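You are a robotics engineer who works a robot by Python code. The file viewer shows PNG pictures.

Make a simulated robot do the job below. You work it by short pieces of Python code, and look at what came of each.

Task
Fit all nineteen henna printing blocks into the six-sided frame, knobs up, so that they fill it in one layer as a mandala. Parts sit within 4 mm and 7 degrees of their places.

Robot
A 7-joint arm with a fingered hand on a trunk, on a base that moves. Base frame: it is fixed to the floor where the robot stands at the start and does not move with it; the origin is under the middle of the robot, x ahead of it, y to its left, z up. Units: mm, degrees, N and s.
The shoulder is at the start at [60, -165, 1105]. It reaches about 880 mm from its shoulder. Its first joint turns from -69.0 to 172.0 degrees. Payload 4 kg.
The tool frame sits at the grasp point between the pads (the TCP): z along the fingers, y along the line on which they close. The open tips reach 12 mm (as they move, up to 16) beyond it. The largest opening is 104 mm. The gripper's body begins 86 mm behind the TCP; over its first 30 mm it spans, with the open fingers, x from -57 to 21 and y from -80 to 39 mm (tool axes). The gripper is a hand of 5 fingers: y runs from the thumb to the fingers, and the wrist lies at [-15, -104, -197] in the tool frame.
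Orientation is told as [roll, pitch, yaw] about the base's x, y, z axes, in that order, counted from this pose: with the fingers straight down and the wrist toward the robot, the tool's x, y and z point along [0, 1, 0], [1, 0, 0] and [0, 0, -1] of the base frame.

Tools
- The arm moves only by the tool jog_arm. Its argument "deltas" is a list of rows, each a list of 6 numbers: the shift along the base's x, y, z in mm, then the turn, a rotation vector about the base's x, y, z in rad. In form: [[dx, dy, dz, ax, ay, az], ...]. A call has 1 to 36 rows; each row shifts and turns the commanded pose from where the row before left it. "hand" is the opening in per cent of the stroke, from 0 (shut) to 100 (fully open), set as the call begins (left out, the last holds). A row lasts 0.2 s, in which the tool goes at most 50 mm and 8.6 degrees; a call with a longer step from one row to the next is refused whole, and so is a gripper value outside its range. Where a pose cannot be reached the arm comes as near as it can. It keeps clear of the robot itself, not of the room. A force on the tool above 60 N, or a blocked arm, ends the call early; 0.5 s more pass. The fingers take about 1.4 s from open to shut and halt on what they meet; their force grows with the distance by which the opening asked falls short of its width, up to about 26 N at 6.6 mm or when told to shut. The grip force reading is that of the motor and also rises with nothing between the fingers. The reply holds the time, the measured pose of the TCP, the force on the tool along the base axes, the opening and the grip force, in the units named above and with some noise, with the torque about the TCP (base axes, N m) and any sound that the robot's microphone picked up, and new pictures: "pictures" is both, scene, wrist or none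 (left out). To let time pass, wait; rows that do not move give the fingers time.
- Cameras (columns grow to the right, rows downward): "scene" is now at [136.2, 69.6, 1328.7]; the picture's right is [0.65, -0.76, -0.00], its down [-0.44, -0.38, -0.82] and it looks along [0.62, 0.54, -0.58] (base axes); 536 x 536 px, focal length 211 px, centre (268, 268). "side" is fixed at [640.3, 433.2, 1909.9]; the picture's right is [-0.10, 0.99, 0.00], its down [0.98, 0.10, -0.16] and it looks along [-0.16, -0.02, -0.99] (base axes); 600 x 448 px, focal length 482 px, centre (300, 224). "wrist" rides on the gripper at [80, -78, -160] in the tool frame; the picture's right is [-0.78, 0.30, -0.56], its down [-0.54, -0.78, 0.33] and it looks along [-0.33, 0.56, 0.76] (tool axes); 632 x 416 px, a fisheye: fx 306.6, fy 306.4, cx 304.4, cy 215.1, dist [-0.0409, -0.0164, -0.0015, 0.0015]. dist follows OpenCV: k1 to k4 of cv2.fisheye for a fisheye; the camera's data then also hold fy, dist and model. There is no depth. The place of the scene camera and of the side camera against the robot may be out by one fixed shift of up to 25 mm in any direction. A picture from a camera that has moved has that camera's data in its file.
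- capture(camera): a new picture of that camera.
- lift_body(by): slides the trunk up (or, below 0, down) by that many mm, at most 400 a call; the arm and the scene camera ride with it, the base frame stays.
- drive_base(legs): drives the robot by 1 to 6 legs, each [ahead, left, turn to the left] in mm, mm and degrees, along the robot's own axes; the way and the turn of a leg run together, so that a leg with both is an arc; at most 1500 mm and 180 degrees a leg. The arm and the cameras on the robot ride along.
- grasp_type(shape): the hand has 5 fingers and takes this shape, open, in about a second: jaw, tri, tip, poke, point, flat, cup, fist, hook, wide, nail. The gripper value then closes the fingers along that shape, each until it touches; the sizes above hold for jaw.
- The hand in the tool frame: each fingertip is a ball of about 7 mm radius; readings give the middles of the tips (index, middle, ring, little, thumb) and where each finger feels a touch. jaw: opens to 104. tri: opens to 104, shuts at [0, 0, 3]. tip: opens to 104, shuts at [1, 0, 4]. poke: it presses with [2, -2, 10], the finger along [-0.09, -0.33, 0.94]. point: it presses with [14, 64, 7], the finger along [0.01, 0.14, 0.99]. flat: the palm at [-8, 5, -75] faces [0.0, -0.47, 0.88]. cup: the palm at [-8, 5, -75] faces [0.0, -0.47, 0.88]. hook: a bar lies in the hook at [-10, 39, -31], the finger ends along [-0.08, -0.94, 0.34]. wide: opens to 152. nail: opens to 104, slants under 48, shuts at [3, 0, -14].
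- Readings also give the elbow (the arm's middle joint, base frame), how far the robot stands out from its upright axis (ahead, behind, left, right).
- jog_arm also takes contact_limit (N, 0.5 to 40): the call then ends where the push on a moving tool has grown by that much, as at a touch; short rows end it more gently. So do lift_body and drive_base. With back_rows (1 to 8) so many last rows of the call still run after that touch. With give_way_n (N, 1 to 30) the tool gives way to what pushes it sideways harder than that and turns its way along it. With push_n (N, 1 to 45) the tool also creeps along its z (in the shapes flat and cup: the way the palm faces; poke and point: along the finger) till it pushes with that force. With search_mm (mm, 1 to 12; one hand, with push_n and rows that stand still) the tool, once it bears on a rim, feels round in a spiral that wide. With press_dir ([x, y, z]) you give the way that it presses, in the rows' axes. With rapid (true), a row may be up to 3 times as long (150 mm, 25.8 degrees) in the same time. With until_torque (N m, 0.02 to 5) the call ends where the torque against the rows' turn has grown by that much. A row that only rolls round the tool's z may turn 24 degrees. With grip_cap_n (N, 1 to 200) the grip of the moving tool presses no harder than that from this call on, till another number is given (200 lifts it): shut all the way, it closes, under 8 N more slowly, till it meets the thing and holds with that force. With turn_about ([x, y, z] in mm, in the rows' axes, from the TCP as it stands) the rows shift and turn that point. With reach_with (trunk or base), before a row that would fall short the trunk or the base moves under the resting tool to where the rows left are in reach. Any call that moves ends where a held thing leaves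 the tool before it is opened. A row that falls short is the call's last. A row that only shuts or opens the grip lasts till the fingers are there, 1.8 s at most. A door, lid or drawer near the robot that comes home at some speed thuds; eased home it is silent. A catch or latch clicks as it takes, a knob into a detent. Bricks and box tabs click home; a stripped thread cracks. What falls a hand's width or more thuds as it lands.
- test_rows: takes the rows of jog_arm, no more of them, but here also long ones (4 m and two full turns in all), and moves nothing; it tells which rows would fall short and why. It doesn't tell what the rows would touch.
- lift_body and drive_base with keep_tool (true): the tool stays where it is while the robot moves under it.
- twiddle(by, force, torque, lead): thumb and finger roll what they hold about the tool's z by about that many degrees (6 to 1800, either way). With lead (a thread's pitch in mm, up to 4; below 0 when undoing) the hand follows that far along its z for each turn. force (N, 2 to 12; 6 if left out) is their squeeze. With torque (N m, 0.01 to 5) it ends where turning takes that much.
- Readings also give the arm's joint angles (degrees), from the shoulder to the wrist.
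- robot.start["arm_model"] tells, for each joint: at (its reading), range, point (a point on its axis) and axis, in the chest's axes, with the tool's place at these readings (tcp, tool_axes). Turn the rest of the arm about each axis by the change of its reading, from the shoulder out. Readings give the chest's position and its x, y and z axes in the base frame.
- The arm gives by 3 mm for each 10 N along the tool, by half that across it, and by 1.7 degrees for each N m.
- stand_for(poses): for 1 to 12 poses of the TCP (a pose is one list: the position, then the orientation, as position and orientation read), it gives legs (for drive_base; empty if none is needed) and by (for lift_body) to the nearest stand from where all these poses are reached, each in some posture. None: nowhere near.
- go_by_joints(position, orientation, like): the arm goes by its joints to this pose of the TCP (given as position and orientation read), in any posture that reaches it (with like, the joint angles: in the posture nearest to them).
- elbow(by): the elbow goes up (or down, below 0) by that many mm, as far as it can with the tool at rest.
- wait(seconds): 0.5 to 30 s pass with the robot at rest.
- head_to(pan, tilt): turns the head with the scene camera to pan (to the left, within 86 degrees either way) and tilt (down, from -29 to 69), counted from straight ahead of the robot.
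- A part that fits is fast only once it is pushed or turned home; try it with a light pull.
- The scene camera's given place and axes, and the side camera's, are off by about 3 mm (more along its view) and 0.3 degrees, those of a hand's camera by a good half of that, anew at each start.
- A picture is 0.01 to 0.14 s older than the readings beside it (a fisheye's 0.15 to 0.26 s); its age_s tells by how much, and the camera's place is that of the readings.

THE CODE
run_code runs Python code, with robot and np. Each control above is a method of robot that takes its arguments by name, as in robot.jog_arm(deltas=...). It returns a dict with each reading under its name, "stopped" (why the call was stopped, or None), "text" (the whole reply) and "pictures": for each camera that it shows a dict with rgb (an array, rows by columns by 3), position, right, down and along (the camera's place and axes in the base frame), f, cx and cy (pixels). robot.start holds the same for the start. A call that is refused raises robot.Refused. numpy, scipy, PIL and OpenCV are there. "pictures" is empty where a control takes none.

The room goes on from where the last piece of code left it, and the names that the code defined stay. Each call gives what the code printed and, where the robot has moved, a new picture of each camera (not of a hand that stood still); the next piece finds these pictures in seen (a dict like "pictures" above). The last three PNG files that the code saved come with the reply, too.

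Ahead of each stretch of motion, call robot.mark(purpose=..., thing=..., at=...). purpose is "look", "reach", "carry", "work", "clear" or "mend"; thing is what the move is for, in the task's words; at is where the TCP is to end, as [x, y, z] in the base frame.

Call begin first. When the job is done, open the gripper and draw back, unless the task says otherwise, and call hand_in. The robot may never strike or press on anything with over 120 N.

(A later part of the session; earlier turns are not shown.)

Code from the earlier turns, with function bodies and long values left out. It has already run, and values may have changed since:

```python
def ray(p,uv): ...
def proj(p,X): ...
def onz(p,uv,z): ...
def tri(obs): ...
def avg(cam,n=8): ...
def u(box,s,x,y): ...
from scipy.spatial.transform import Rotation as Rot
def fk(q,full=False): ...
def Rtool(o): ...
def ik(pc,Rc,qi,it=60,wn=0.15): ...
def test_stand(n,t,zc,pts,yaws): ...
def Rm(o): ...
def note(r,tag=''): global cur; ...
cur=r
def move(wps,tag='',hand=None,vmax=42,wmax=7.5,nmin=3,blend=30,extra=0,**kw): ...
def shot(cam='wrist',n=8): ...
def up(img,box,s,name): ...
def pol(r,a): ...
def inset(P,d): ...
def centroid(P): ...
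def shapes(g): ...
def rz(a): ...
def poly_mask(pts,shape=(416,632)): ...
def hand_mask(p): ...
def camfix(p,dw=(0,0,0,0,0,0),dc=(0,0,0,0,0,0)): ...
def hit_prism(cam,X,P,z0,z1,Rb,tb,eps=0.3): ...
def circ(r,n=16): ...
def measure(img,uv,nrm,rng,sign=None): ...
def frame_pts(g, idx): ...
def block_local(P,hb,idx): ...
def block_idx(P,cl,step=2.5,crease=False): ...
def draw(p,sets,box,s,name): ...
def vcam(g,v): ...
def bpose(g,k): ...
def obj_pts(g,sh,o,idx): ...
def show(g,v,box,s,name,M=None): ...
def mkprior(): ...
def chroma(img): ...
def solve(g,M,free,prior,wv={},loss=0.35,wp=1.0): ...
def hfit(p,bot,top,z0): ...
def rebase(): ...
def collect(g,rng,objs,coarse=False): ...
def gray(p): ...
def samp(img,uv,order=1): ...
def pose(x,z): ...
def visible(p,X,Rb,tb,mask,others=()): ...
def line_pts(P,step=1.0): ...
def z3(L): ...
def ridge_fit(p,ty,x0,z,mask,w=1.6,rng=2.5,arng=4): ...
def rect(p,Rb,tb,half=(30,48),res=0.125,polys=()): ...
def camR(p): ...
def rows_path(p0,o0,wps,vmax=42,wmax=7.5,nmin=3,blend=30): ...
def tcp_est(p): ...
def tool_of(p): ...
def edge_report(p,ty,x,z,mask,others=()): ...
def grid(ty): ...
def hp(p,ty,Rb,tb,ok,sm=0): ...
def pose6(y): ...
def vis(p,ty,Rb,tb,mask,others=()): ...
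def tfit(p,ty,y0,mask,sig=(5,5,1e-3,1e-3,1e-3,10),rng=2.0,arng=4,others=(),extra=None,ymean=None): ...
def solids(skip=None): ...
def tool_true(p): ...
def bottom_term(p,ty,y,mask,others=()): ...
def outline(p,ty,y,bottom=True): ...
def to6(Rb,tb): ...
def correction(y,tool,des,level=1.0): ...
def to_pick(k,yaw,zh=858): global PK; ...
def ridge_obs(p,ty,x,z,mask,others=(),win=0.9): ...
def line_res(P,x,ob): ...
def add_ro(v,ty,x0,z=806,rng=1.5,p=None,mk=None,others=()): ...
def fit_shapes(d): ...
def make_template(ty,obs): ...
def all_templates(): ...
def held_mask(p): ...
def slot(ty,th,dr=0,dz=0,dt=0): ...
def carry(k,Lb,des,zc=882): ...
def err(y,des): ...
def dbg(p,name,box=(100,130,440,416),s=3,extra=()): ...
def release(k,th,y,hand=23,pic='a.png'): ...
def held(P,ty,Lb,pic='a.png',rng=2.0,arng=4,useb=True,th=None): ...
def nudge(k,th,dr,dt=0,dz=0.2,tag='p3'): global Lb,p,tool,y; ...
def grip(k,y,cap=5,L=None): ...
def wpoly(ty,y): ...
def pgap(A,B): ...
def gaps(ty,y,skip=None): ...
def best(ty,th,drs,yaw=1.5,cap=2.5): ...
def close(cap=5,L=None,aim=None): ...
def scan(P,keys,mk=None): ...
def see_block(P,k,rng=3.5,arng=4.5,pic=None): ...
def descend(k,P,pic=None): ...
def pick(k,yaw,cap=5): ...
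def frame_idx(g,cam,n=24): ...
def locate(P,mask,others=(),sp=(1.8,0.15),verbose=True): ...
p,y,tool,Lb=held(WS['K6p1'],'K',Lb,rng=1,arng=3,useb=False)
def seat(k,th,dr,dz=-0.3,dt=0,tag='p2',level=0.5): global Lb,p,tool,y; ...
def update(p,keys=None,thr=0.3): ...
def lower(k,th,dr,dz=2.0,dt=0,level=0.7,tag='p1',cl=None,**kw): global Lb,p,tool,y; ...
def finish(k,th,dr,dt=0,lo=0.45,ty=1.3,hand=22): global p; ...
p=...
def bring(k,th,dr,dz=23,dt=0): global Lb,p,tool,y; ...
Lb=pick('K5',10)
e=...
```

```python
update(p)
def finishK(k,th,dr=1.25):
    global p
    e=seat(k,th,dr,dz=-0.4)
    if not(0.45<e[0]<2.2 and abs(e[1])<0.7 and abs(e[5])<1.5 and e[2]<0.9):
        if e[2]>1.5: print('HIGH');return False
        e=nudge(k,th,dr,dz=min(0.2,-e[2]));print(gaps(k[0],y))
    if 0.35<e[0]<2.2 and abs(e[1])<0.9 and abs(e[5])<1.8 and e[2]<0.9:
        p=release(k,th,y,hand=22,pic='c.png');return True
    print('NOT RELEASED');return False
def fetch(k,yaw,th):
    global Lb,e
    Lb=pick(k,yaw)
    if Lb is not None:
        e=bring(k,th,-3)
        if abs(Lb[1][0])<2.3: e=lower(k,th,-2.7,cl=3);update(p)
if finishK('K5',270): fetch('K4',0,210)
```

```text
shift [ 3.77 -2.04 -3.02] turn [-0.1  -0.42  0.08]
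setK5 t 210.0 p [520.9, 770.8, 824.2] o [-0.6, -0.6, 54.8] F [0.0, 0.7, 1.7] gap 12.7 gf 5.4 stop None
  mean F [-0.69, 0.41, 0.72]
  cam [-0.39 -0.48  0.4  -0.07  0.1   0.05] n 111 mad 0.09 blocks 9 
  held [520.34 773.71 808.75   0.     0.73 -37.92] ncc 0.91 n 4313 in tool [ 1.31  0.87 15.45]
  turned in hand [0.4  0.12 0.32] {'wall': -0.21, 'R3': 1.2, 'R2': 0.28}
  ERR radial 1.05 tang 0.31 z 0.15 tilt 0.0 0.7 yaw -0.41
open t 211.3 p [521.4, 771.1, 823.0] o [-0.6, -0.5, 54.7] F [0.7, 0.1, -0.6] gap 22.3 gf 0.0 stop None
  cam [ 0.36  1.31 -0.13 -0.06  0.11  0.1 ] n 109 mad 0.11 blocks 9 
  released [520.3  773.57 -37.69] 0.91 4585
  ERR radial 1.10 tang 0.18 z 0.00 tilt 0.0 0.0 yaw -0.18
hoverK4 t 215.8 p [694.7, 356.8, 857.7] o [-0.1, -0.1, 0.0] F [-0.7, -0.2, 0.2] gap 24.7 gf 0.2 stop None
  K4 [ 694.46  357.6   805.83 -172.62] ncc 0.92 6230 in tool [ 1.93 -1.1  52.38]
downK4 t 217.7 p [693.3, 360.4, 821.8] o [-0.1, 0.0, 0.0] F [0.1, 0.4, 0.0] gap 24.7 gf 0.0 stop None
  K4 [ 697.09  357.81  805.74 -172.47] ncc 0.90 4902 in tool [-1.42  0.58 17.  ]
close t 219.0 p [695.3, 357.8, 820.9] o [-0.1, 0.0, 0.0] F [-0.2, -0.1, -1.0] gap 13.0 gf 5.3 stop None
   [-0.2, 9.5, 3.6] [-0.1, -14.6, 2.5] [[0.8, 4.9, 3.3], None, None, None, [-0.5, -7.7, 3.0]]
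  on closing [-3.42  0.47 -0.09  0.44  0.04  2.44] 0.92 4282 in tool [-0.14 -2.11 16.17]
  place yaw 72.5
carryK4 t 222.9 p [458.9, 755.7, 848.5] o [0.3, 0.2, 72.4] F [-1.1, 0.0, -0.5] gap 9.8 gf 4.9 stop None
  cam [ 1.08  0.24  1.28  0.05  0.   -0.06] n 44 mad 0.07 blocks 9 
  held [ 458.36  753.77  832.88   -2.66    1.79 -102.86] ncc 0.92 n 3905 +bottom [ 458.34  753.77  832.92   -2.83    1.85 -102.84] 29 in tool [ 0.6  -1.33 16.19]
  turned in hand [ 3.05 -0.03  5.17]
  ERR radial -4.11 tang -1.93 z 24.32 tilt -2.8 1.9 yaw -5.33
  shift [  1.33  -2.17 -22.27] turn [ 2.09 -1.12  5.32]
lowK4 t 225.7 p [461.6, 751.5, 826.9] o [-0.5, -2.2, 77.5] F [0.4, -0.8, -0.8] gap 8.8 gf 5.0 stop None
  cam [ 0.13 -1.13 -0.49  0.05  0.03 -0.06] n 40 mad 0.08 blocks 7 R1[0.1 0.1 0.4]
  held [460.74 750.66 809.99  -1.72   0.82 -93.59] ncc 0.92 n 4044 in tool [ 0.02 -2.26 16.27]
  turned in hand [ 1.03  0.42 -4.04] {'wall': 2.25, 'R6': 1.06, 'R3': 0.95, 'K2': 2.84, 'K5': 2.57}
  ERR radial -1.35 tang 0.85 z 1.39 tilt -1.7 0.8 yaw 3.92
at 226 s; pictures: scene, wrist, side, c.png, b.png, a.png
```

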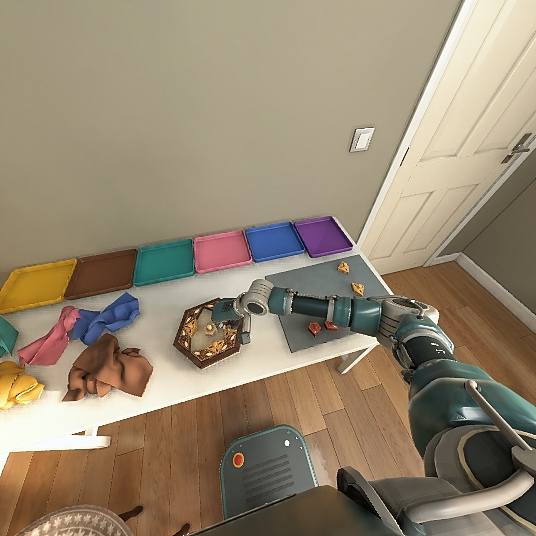

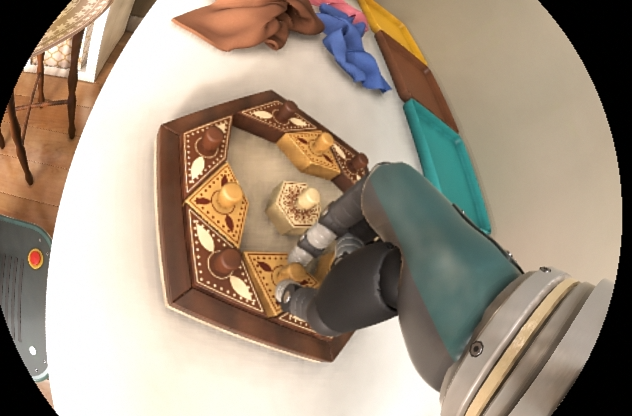

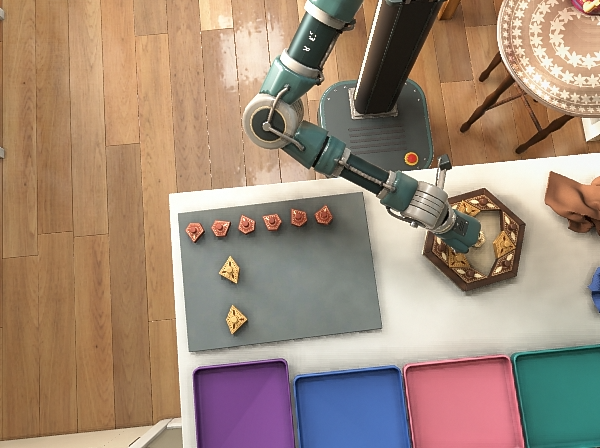

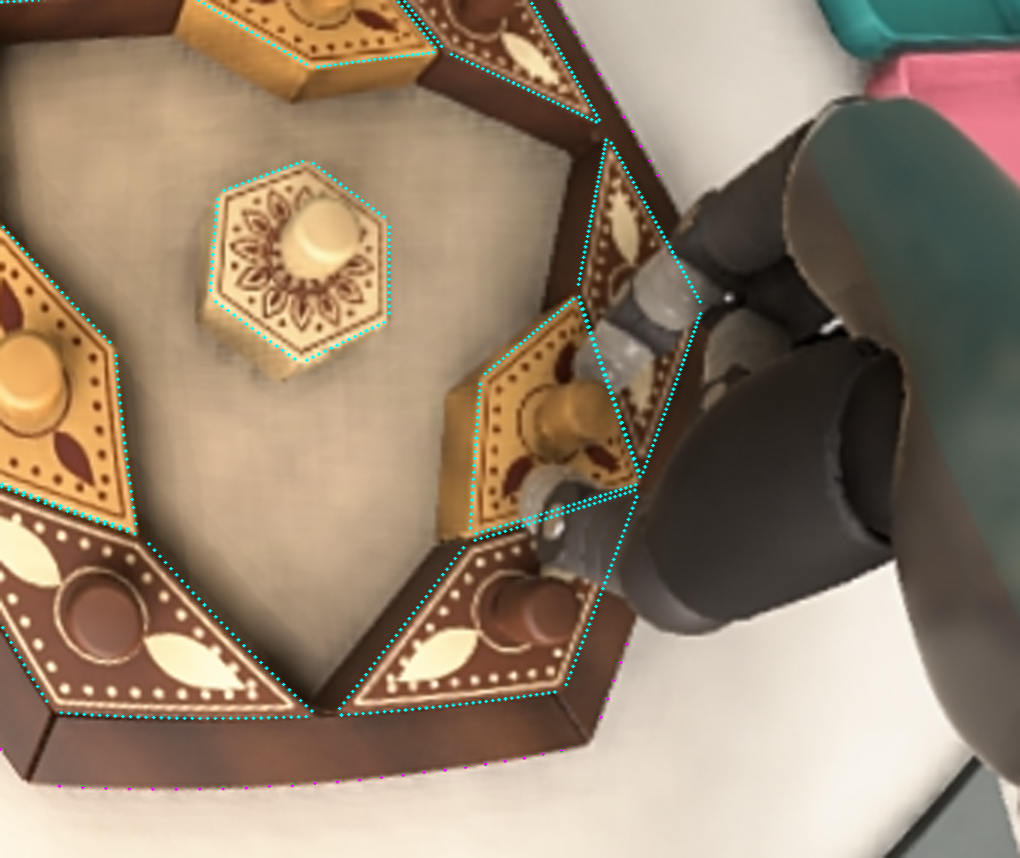

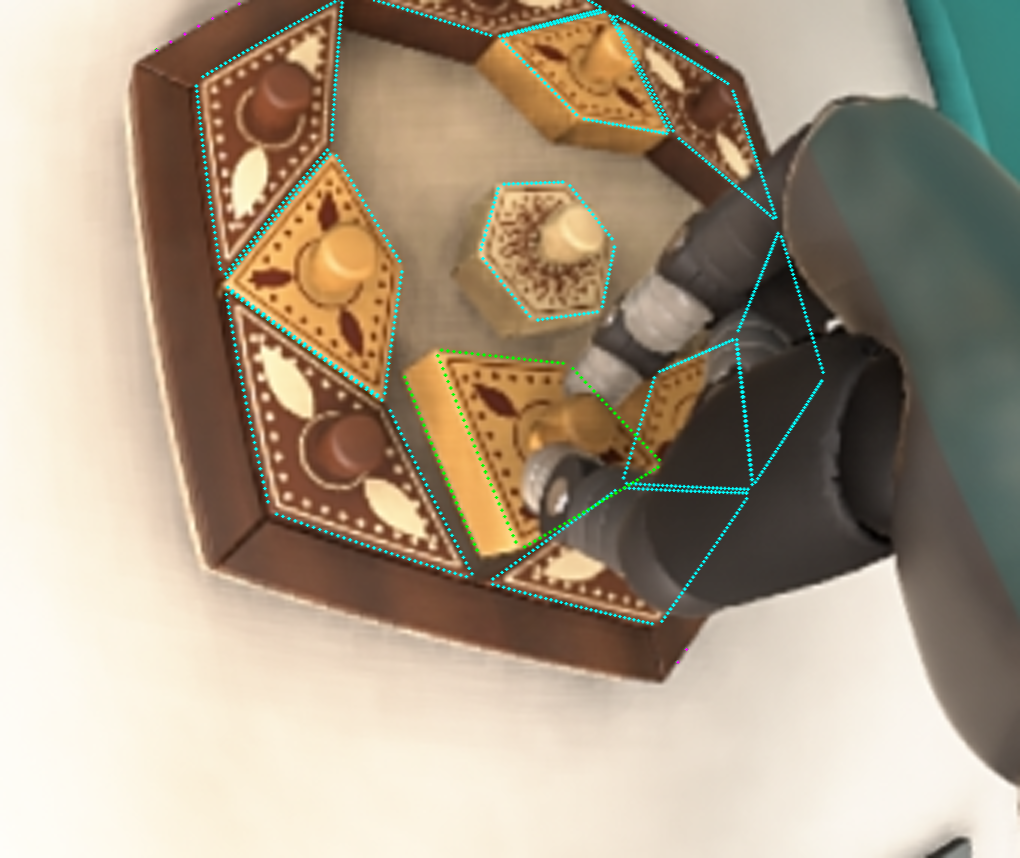

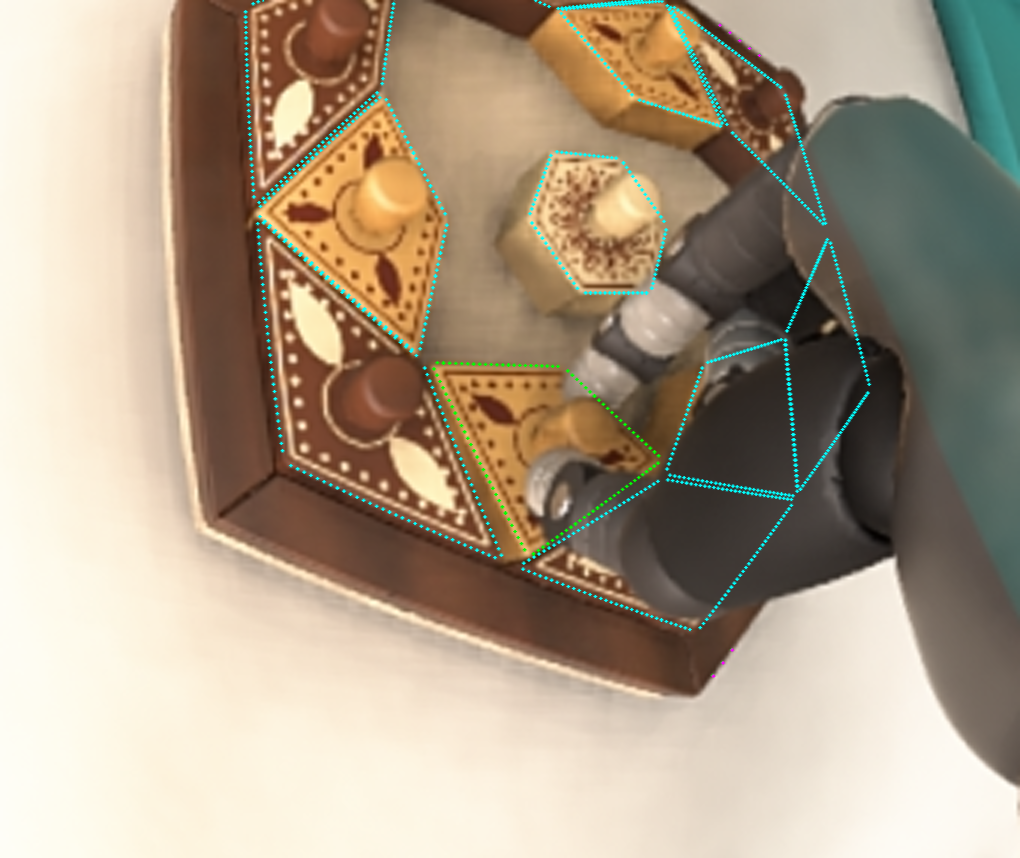

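```python
finishK('K4',210)
```

```text
shift [-1.23 -2.72 -1.76] turn [ 0.82 -0.5  -3.92]
setK4 t 227.8 p [460.4, 749.6, 823.7] o [-0.6, -3.5, 74.2] F [0.0, 0.1, 2.4] gap 8.9 gf 5.2 stop None
  mean F [-0.44, 0.13, 0.92]
  cam [ 0.69 -0.23  0.08 -0.08  0.06 -0.  ] n 37 mad 0.09 blocks 7 
  held [459.16 749.18 808.9   -0.49   0.12 -97.78] ncc 0.93 n 4062 in tool [ 0.04 -2.06 16.36]
  turned in hand [-0.16 -0.37  0.67] {'wall': 0.51, 'R6': 0.84, 'R3': 1.96, 'K2': 1.77, 'K5': 3.08}
  ERR radial 0.32 tang -0.51 z 0.30 tilt -0.5 0.1 yaw -0.27
  shift [ 0.39 -0.98 -0.3 ] turn [0.   0.   0.27]
homeK4 t 228.8 p [460.9, 749.2, 823.5] o [-0.6, -3.5, 74.2] F [-0.4, 0.8, 2.9] gap 9.3 gf 5.0 stop None
  mean F [-0.31, 1.12, 3.04]
  cam [ 0.76 -0.45  1.11 -0.01  0.08 -0.04] n 36 mad 0.08 blocks 7 
  held [459.77 749.13 808.57   0.73   0.19 -97.3 ] ncc 0.92 n 4092 in tool [ 0.11 -1.52 16.3 ]
  ERR radial 0.29 tang 0.10 z -0.03 tilt 0.7 0.2 yaw 0.22
{'wall': 0.55, 'R6': 1.08, 'R3': 1.61, 'K2': 2.36, 'K5': 2.46}
NOT RELEASED
at 229 s; pictures: scene, wrist, side, a.png
```

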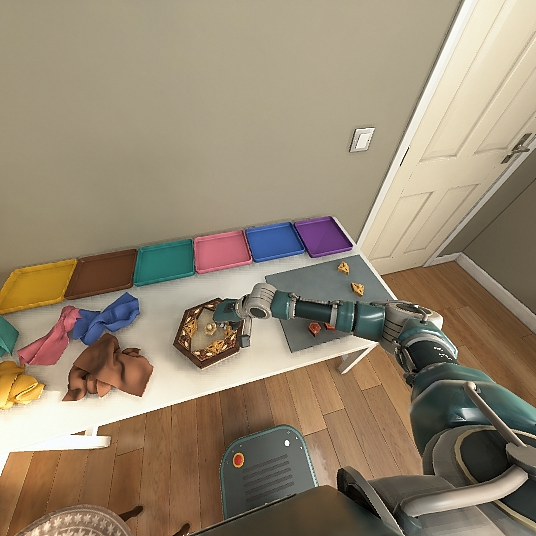

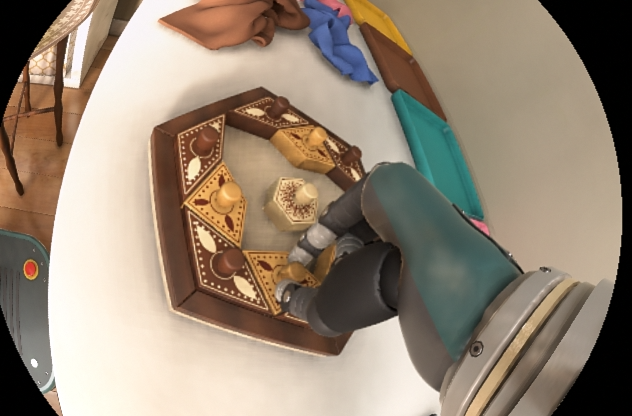

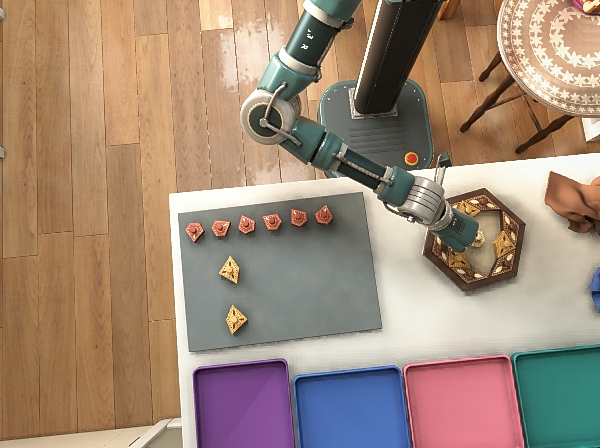

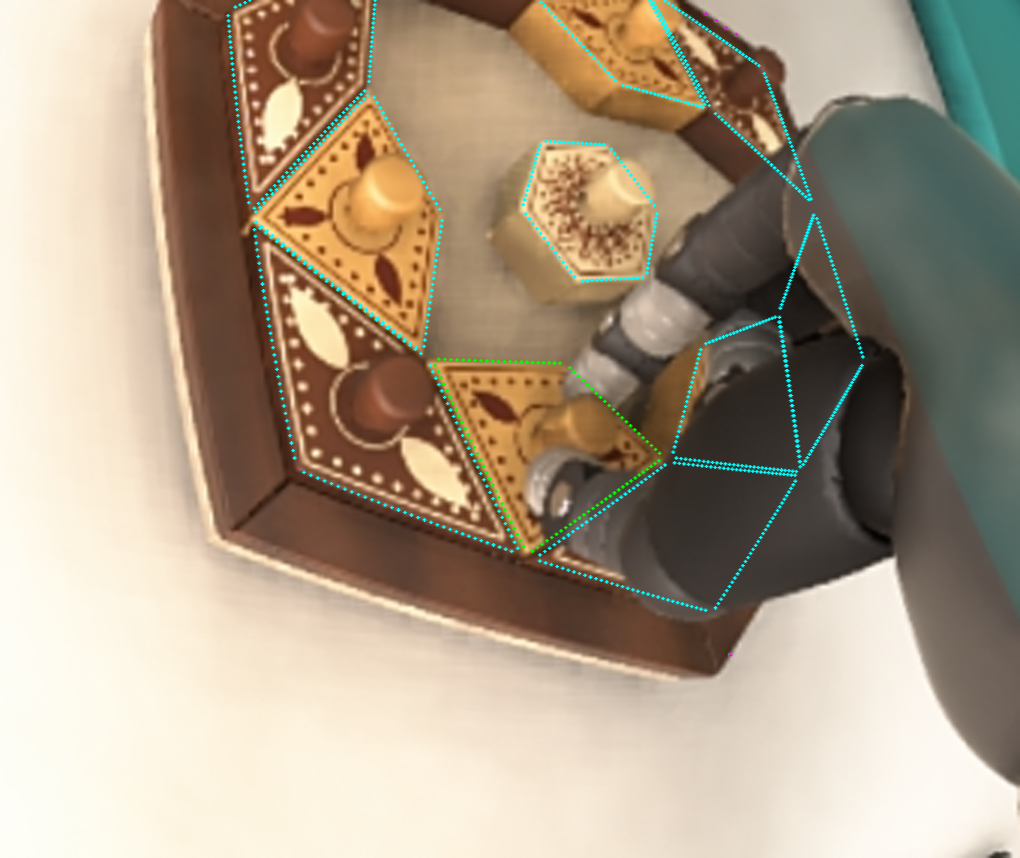

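```python
e=nudge('K4',210,0.7,dz=0.9);print(gaps('K',y))
if e[0]>0.45 and abs(e[5])<1.6 and e[2]<1: p=release('K4',210,y,hand=22)
```

```text
shift [-0.15 -0.39  0.9 ] turn [-0.    0.   -0.22]
homeK4 t 229.9 p [459.7, 749.2, 824.9] o [-0.5, -3.5, 74.1] F [-0.2, 0.4, 1.8] gap 9.2 gf 5.9 stop None
  mean F [-0.03, 0.67, 1.89]
  cam [ 0.82 -0.43  1.14 -0.01  0.09 -0.03] n 36 mad 0.08 blocks 7 
  held [459.72 748.52 808.86   0.57   0.43 -97.36] ncc 0.91 n 4094 in tool [ 0.21 -1.62 16.24]
  ERR radial 0.90 tang 0.12 z 0.26 tilt 0.6 0.4 yaw 0.16
{'wall': -0.07, 'R6': 0.71, 'R3': 1.19, 'K2': 2.58, 'K5': 2.69}
open t 231.6 p [461.0, 750.2, 823.5] o [-0.5, -3.5, 74.1] F [-0.6, -0.2, -0.4] gap 25.2 gf 0.1 stop None
  cam [ 0.85 -0.51  1.01 -0.    0.08 -0.03] n 33 mad 0.12 blocks 7 
  released [459.84 748.47 -97.69] 0.91 4736
  ERR radial 0.94 tang 0.25 z 0.00 tilt 0.0 0.0 yaw -0.17
at 232 s; pictures: scene, wrist, side, a.png
```

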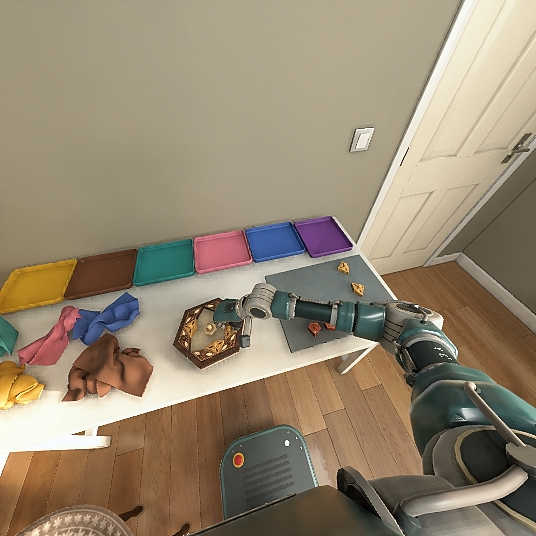

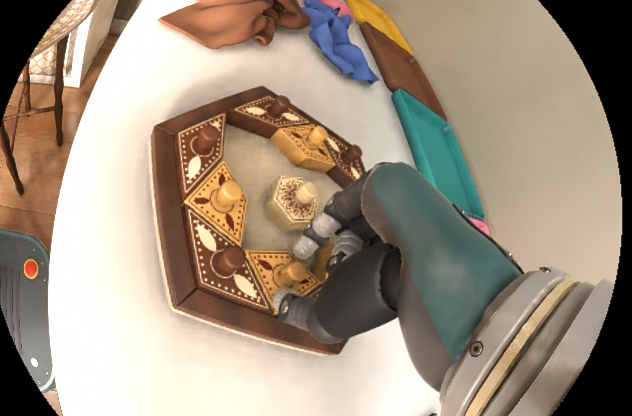

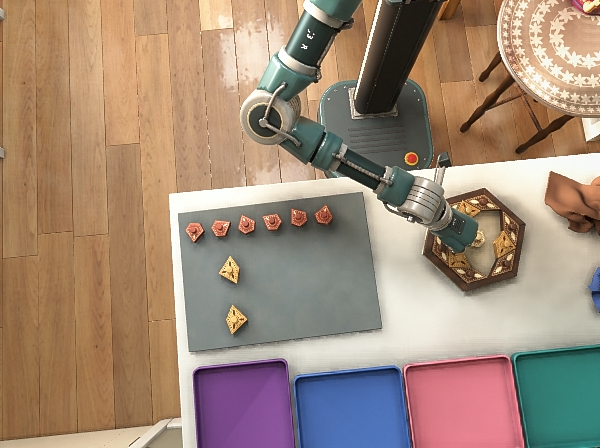

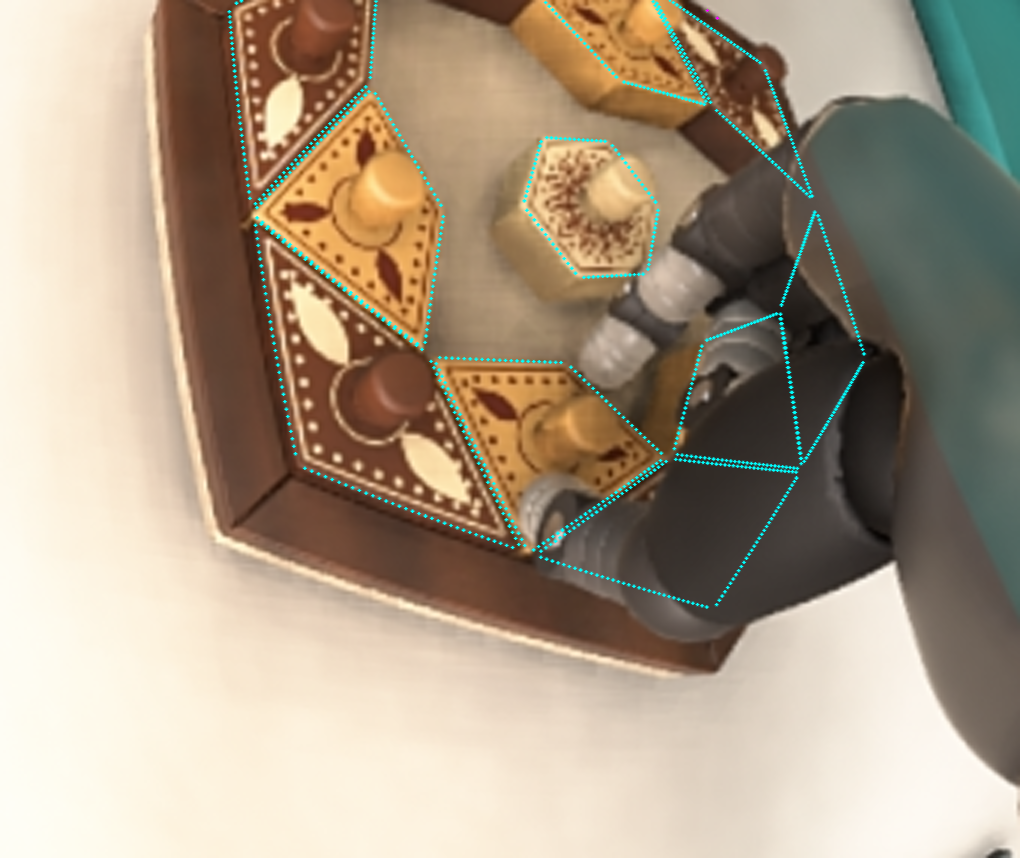

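```python
def finishK(k,th,dr=1.2):
    global p
    e=seat(k,th,dr,dz=0.15)
    if not(0.45<e[0]<2.2 and abs(e[1])<0.7 and abs(e[5])<1.5 and e[2]<1.0):
        if e[2]>1.8: print('HIGH');return False
        e=nudge(k,th,dr,dz=0.25-e[2] if cur.get('mean force')[2]<1 else 0.4);print(gaps(k[0],y))
    if 0.35<e[0]<2.2 and abs(e[1])<0.9 and abs(e[5])<1.8 and e[2]<1.0:
        p=release(k,th,y,hand=22,pic='c.png');return True
    print('NOT RELEASED');return False
print(gaps('K',slot('K',90,-2.7)),gaps('K',slot('K',330,-2.7)))
fetch('K3',0,90)
```

```text
{'wall': 3.54, 'R4': 3.59, 'R5': 3.23, 'K6': 3.0, 'K2': 2.09} {'wall': 3.54, 'R2': 3.31, 'R1': 3.86, 'K6': 2.41, 'K5': 2.76}
hoverK3 t 236.8 p [709.1, 287.7, 857.6] o [-0.2, 0.1, 0.2] F [-0.1, 0.4, 1.0] gap 25.2 gf 0.0 stop None
  K3 [707.53 287.7  805.45  96.98] ncc 0.92 7030 in tool [-0.18 -1.04 51.8 ]
downK3 t 238.6 p [706.0, 288.5, 821.7] o [-0.2, 0.1, 0.2] F [-0.3, -0.5, -0.4] gap 25.2 gf 0.0 stop None
  K3 [707.3  288.37 806.33  97.2 ] ncc 0.93 3563 in tool [-0.23  0.89 17.74]
close t 240.5 p [706.1, 288.4, 821.6] o [-0.2, 0.1, 0.2] F [-0.9, -0.6, -0.3] gap 12.3 gf 5.3 stop None
   [0.8, 9.4, 4.0] [0.0, -14.6, 2.6] [[1.3, 6.1, 4.0], None, None, None, [1.6, -8.9, 3.1]]
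  on closing [-1.98  0.87  0.08  0.27 -0.35  1.25] 0.94 3781 in tool [ 0.67 -1.15 17.64]
  place yaw 44.3
carryK3 t 246.0 p [420.7, 850.9, 849.8] o [0.3, -0.2, 44.6] F [0.3, -0.1, -0.8] gap 10.0 gf 4.5 stop None
  cam [-0.69  1.41  0.12 -0.12 -0.02 -0.04] n 31 mad 0.06 blocks 8 
  held [418.65 851.52 832.48  -2.28   2.18 138.96] ncc 0.91 n 3985 +bottom [418.58 851.51 832.5   -2.1    2.64 138.95] 29 in tool [ 0.75 -1.39 17.59]
  turned in hand [ 3.94 -0.44  3.68]
  ERR radial -1.97 tang -0.05 z 23.90 tilt -2.1 2.6 yaw -3.53
  shift [ -0.    -0.9  -21.86] turn [ 1.58 -1.76  3.53]
lowK3 t 248.6 p [421.1, 849.9, 826.8] o [0.0, -2.5, 47.8] F [-0.4, -0.3, -1.3] gap 8.5 gf 5.0 stop None
  cam [-0.48  0.04 -0.4  -0.05  0.02 -0.04] n 23 mad 0.11 blocks 7 K5[ 0.1 -0.1 -0.5]
  held [419.65 850.29 809.47  -0.28   0.02 146.31] ncc 0.91 n 3992 in tool [ 0.24 -1.29 17.61]
  turned in hand [-0.83 -0.05 -4.01] {'wall': 4.46, 'R4': 2.64, 'R5': 2.39, 'K6': 2.7, 'K2': 2.84}
  ERR radial -3.57 tang 0.27 z 0.87 tilt -0.3 0.0 yaw 3.82
at 249 s; pictures: scene, wrist, side, b.png, a.png
```

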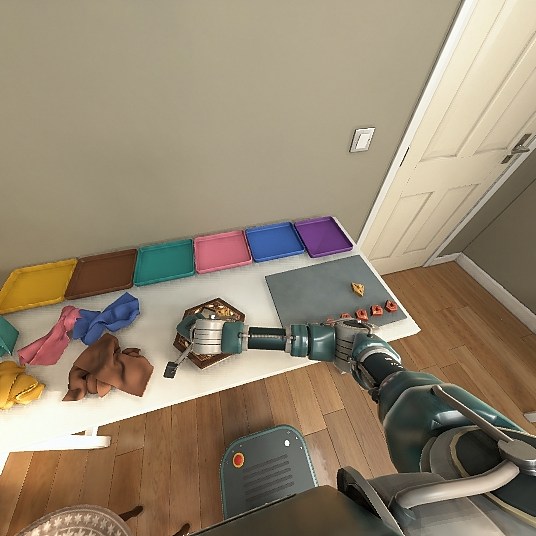

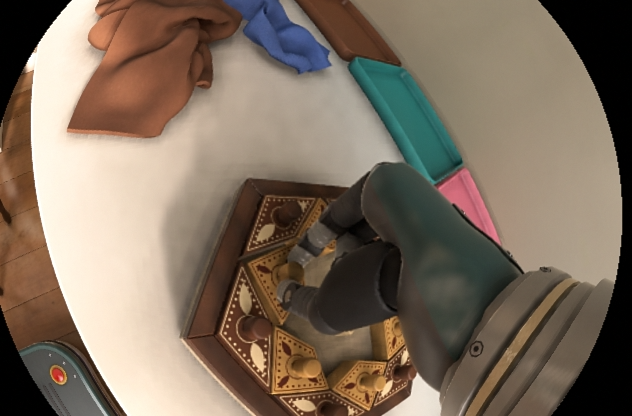

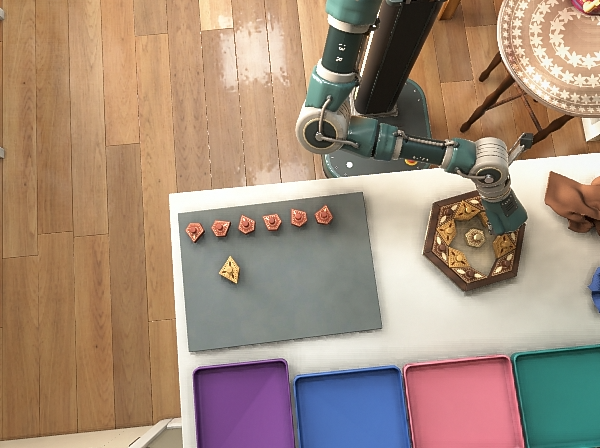

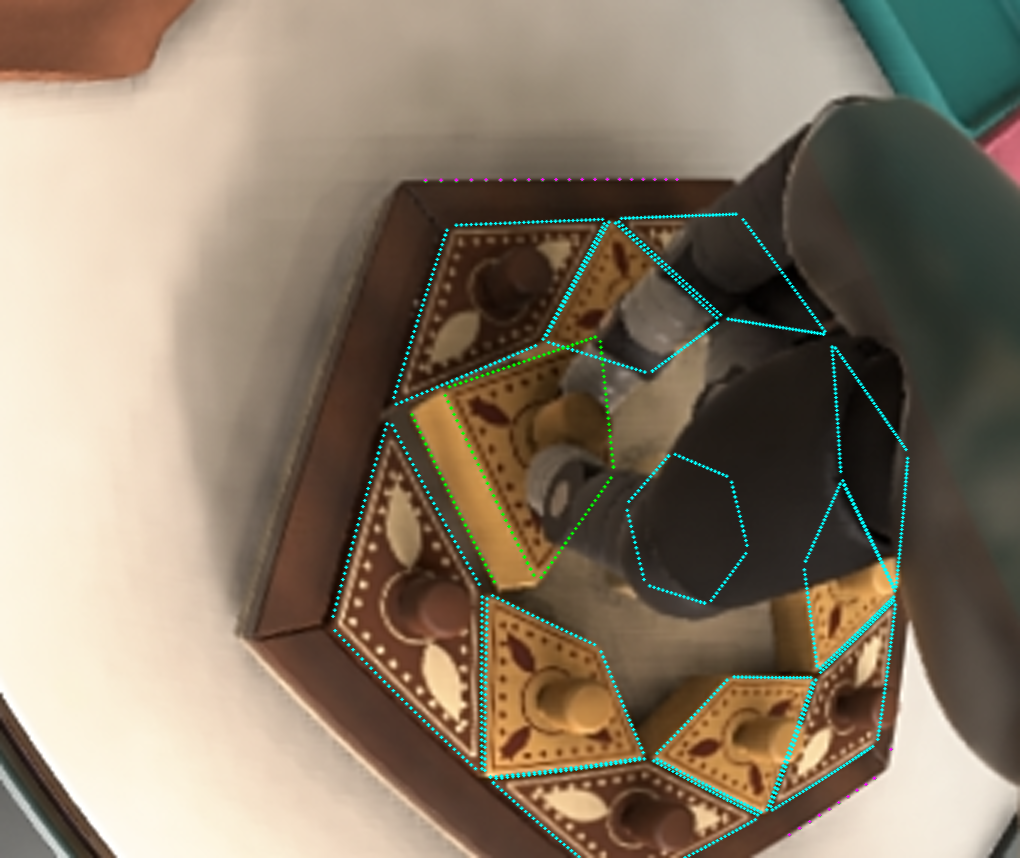

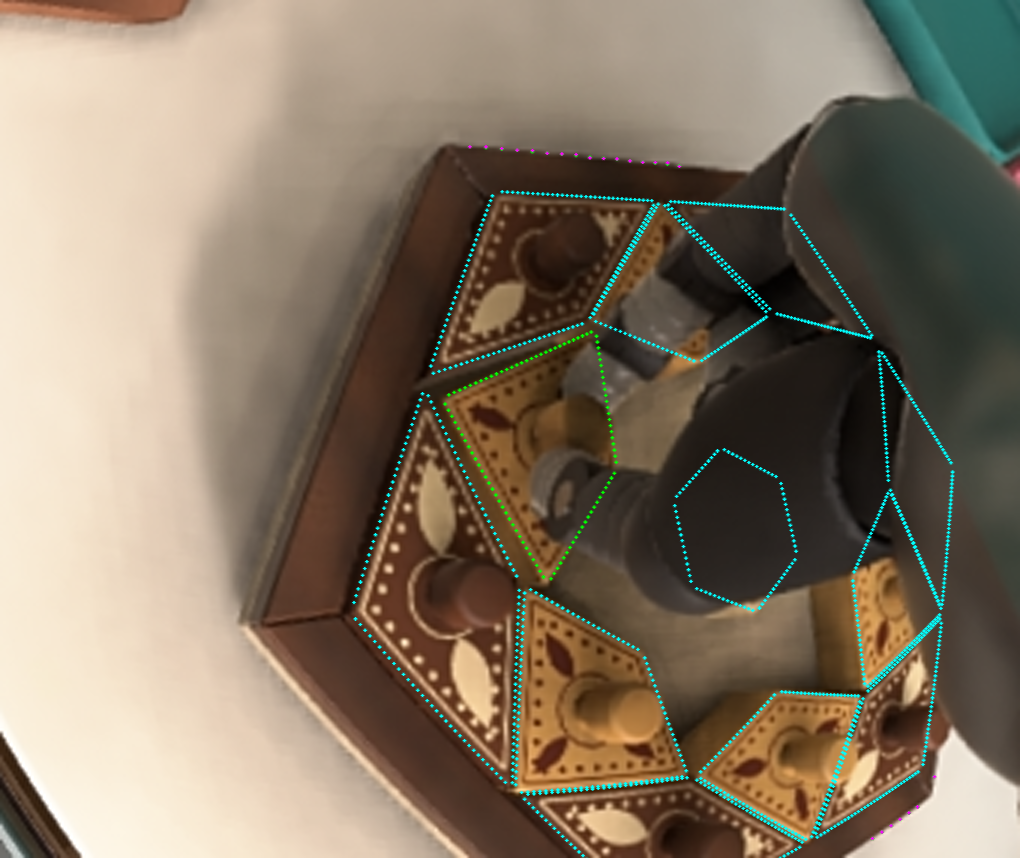

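```python
if finishK('K3',90): fetch('K1',-20,330)
```

```text
shift [-3.61  3.04 -0.72] turn [ 0.14 -0.03 -3.82]
setK3 t 250.5 p [416.9, 853.0, 827.1] o [0.3, -2.5, 44.0] F [0.0, -0.7, 0.0] gap 8.6 gf 4.9 stop None
  mean F [0.2, -0.49, -0.09]
  cam [-1.42  1.34 -0.54 -0.05 -0.04 -0.03] n 50 mad 0.19 blocks 6 
  held [416.36 853.39 809.35  -0.93  -0.58 141.99] ncc 0.91 n 3914 in tool [ 0.07 -1.27 17.63]
  turned in hand [-0.03 -1.15  0.4 ] {'wall': -0.1, 'R4': 0.77, 'R5': 0.64, 'K6': 2.55, 'K2': 2.92}
  ERR radial 0.94 tang -0.19 z 0.75 tilt -0.9 -0.6 yaw -0.50
open t 252.4 p [416.9, 853.0, 827.2] o [0.3, -2.5, 44.0] F [-0.5, -0.3, 0.2] gap 24.4 gf 0.1 stop None
  cam [-1.5   1.37 -0.54 -0.06 -0.05 -0.03] n 50 mad 0.19 blocks 7 K5[ 0.  -0.1 -0.5]
  released [416.53 853.32 141.38] 0.92 3587
  ERR radial 0.76 tang -0.24 z 0.00 tilt 0.0 0.0 yaw -1.10
hoverK1 t 258.0 p [600.8, 262.6, 857.5] o [-0.1, 0.1, -19.7] F [0.3, 0.4, 0.1] gap 24.4 gf 0.1 stop None
  K1 [600.97 263.59 805.82 -69.4 ] ncc 0.90 6753 in tool [ 0.71 -1.4  52.96]
downK1 t 259.9 p [599.4, 263.3, 820.5] o [-0.2, 0.1, -19.7] F [-0.3, 0.4, -0.5] gap 24.4 gf 0.1 stop None
  K1 [600.36 263.35 805.89 -69.34] ncc 0.91 3973 in tool [-0.07  0.54 16.52]
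close t 261.6 p [599.4, 263.4, 820.7] o [-0.2, 0.1, -19.7] F [-0.4, 0.1, 0.6] gap 10.3 gf 4.7 stop None
   [0.3, 11.8, 3.0] [0.0, -12.3, 3.2] [[1.3, 8.3, 4.2], None, None, None, [1.2, -6.4, 2.5]]
  on closing [ 0.61  0.12 -0.02  0.35  0.35  0.29] 0.92 3853 in tool [ 0.11  1.04 16.76]
  place yaw 71.8
carryK1 t 266.2 p [525.5, 837.7, 849.2] o [0.1, -0.2, 71.6] F [-0.5, 0.0, -0.7] gap 10.3 gf 4.7 stop None
  cam [ 0.72 -0.04 -0.37 -0.05  0.18 -0.01] n 90 mad 0.10 blocks 12 
  held [525.4  839.28 832.33  -1.23   0.83  21.7 ] ncc 0.91 n 3885 +bottom [525.32 839.22 832.4   -1.39   1.19  21.59] 40 in tool [ 0.27  0.75 16.68]
  turned in hand [1.39 0.05 0.67]
  ERR radial -1.80 tang 2.00 z 23.80 tilt -1.4 1.2 yaw -0.89
  shift [ -0.29  -2.48 -21.82] turn [ 0.99 -0.82  0.89]
lowK1 t 269.5 p [525.0, 834.1, 826.7] o [-0.6, -1.2, 72.4] F [0.6, 0.2, -1.0] gap 13.0 gf 4.5 stop None
  cam [ 0.26 -0.17  0.23 -0.02  0.16 -0.07] n 86 mad 0.10 blocks 12 
  held [524.87 836.23 809.88   0.54  -0.26  23.02] ncc 0.92 n 3830 in tool [ 0.21  0.75 16.64]
  turned in hand [-1.23 -0.08 -0.63] {'wall': 4.2, 'R2': 3.1, 'R1': 4.65, 'K6': 3.21, 'K5': 2.17}
  ERR radial -3.37 tang -0.58 z 1.28 tilt 0.5 -0.3 yaw 0.53
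at 270 s; pictures: scene, wrist, side, c.png, b.png, a.png
```

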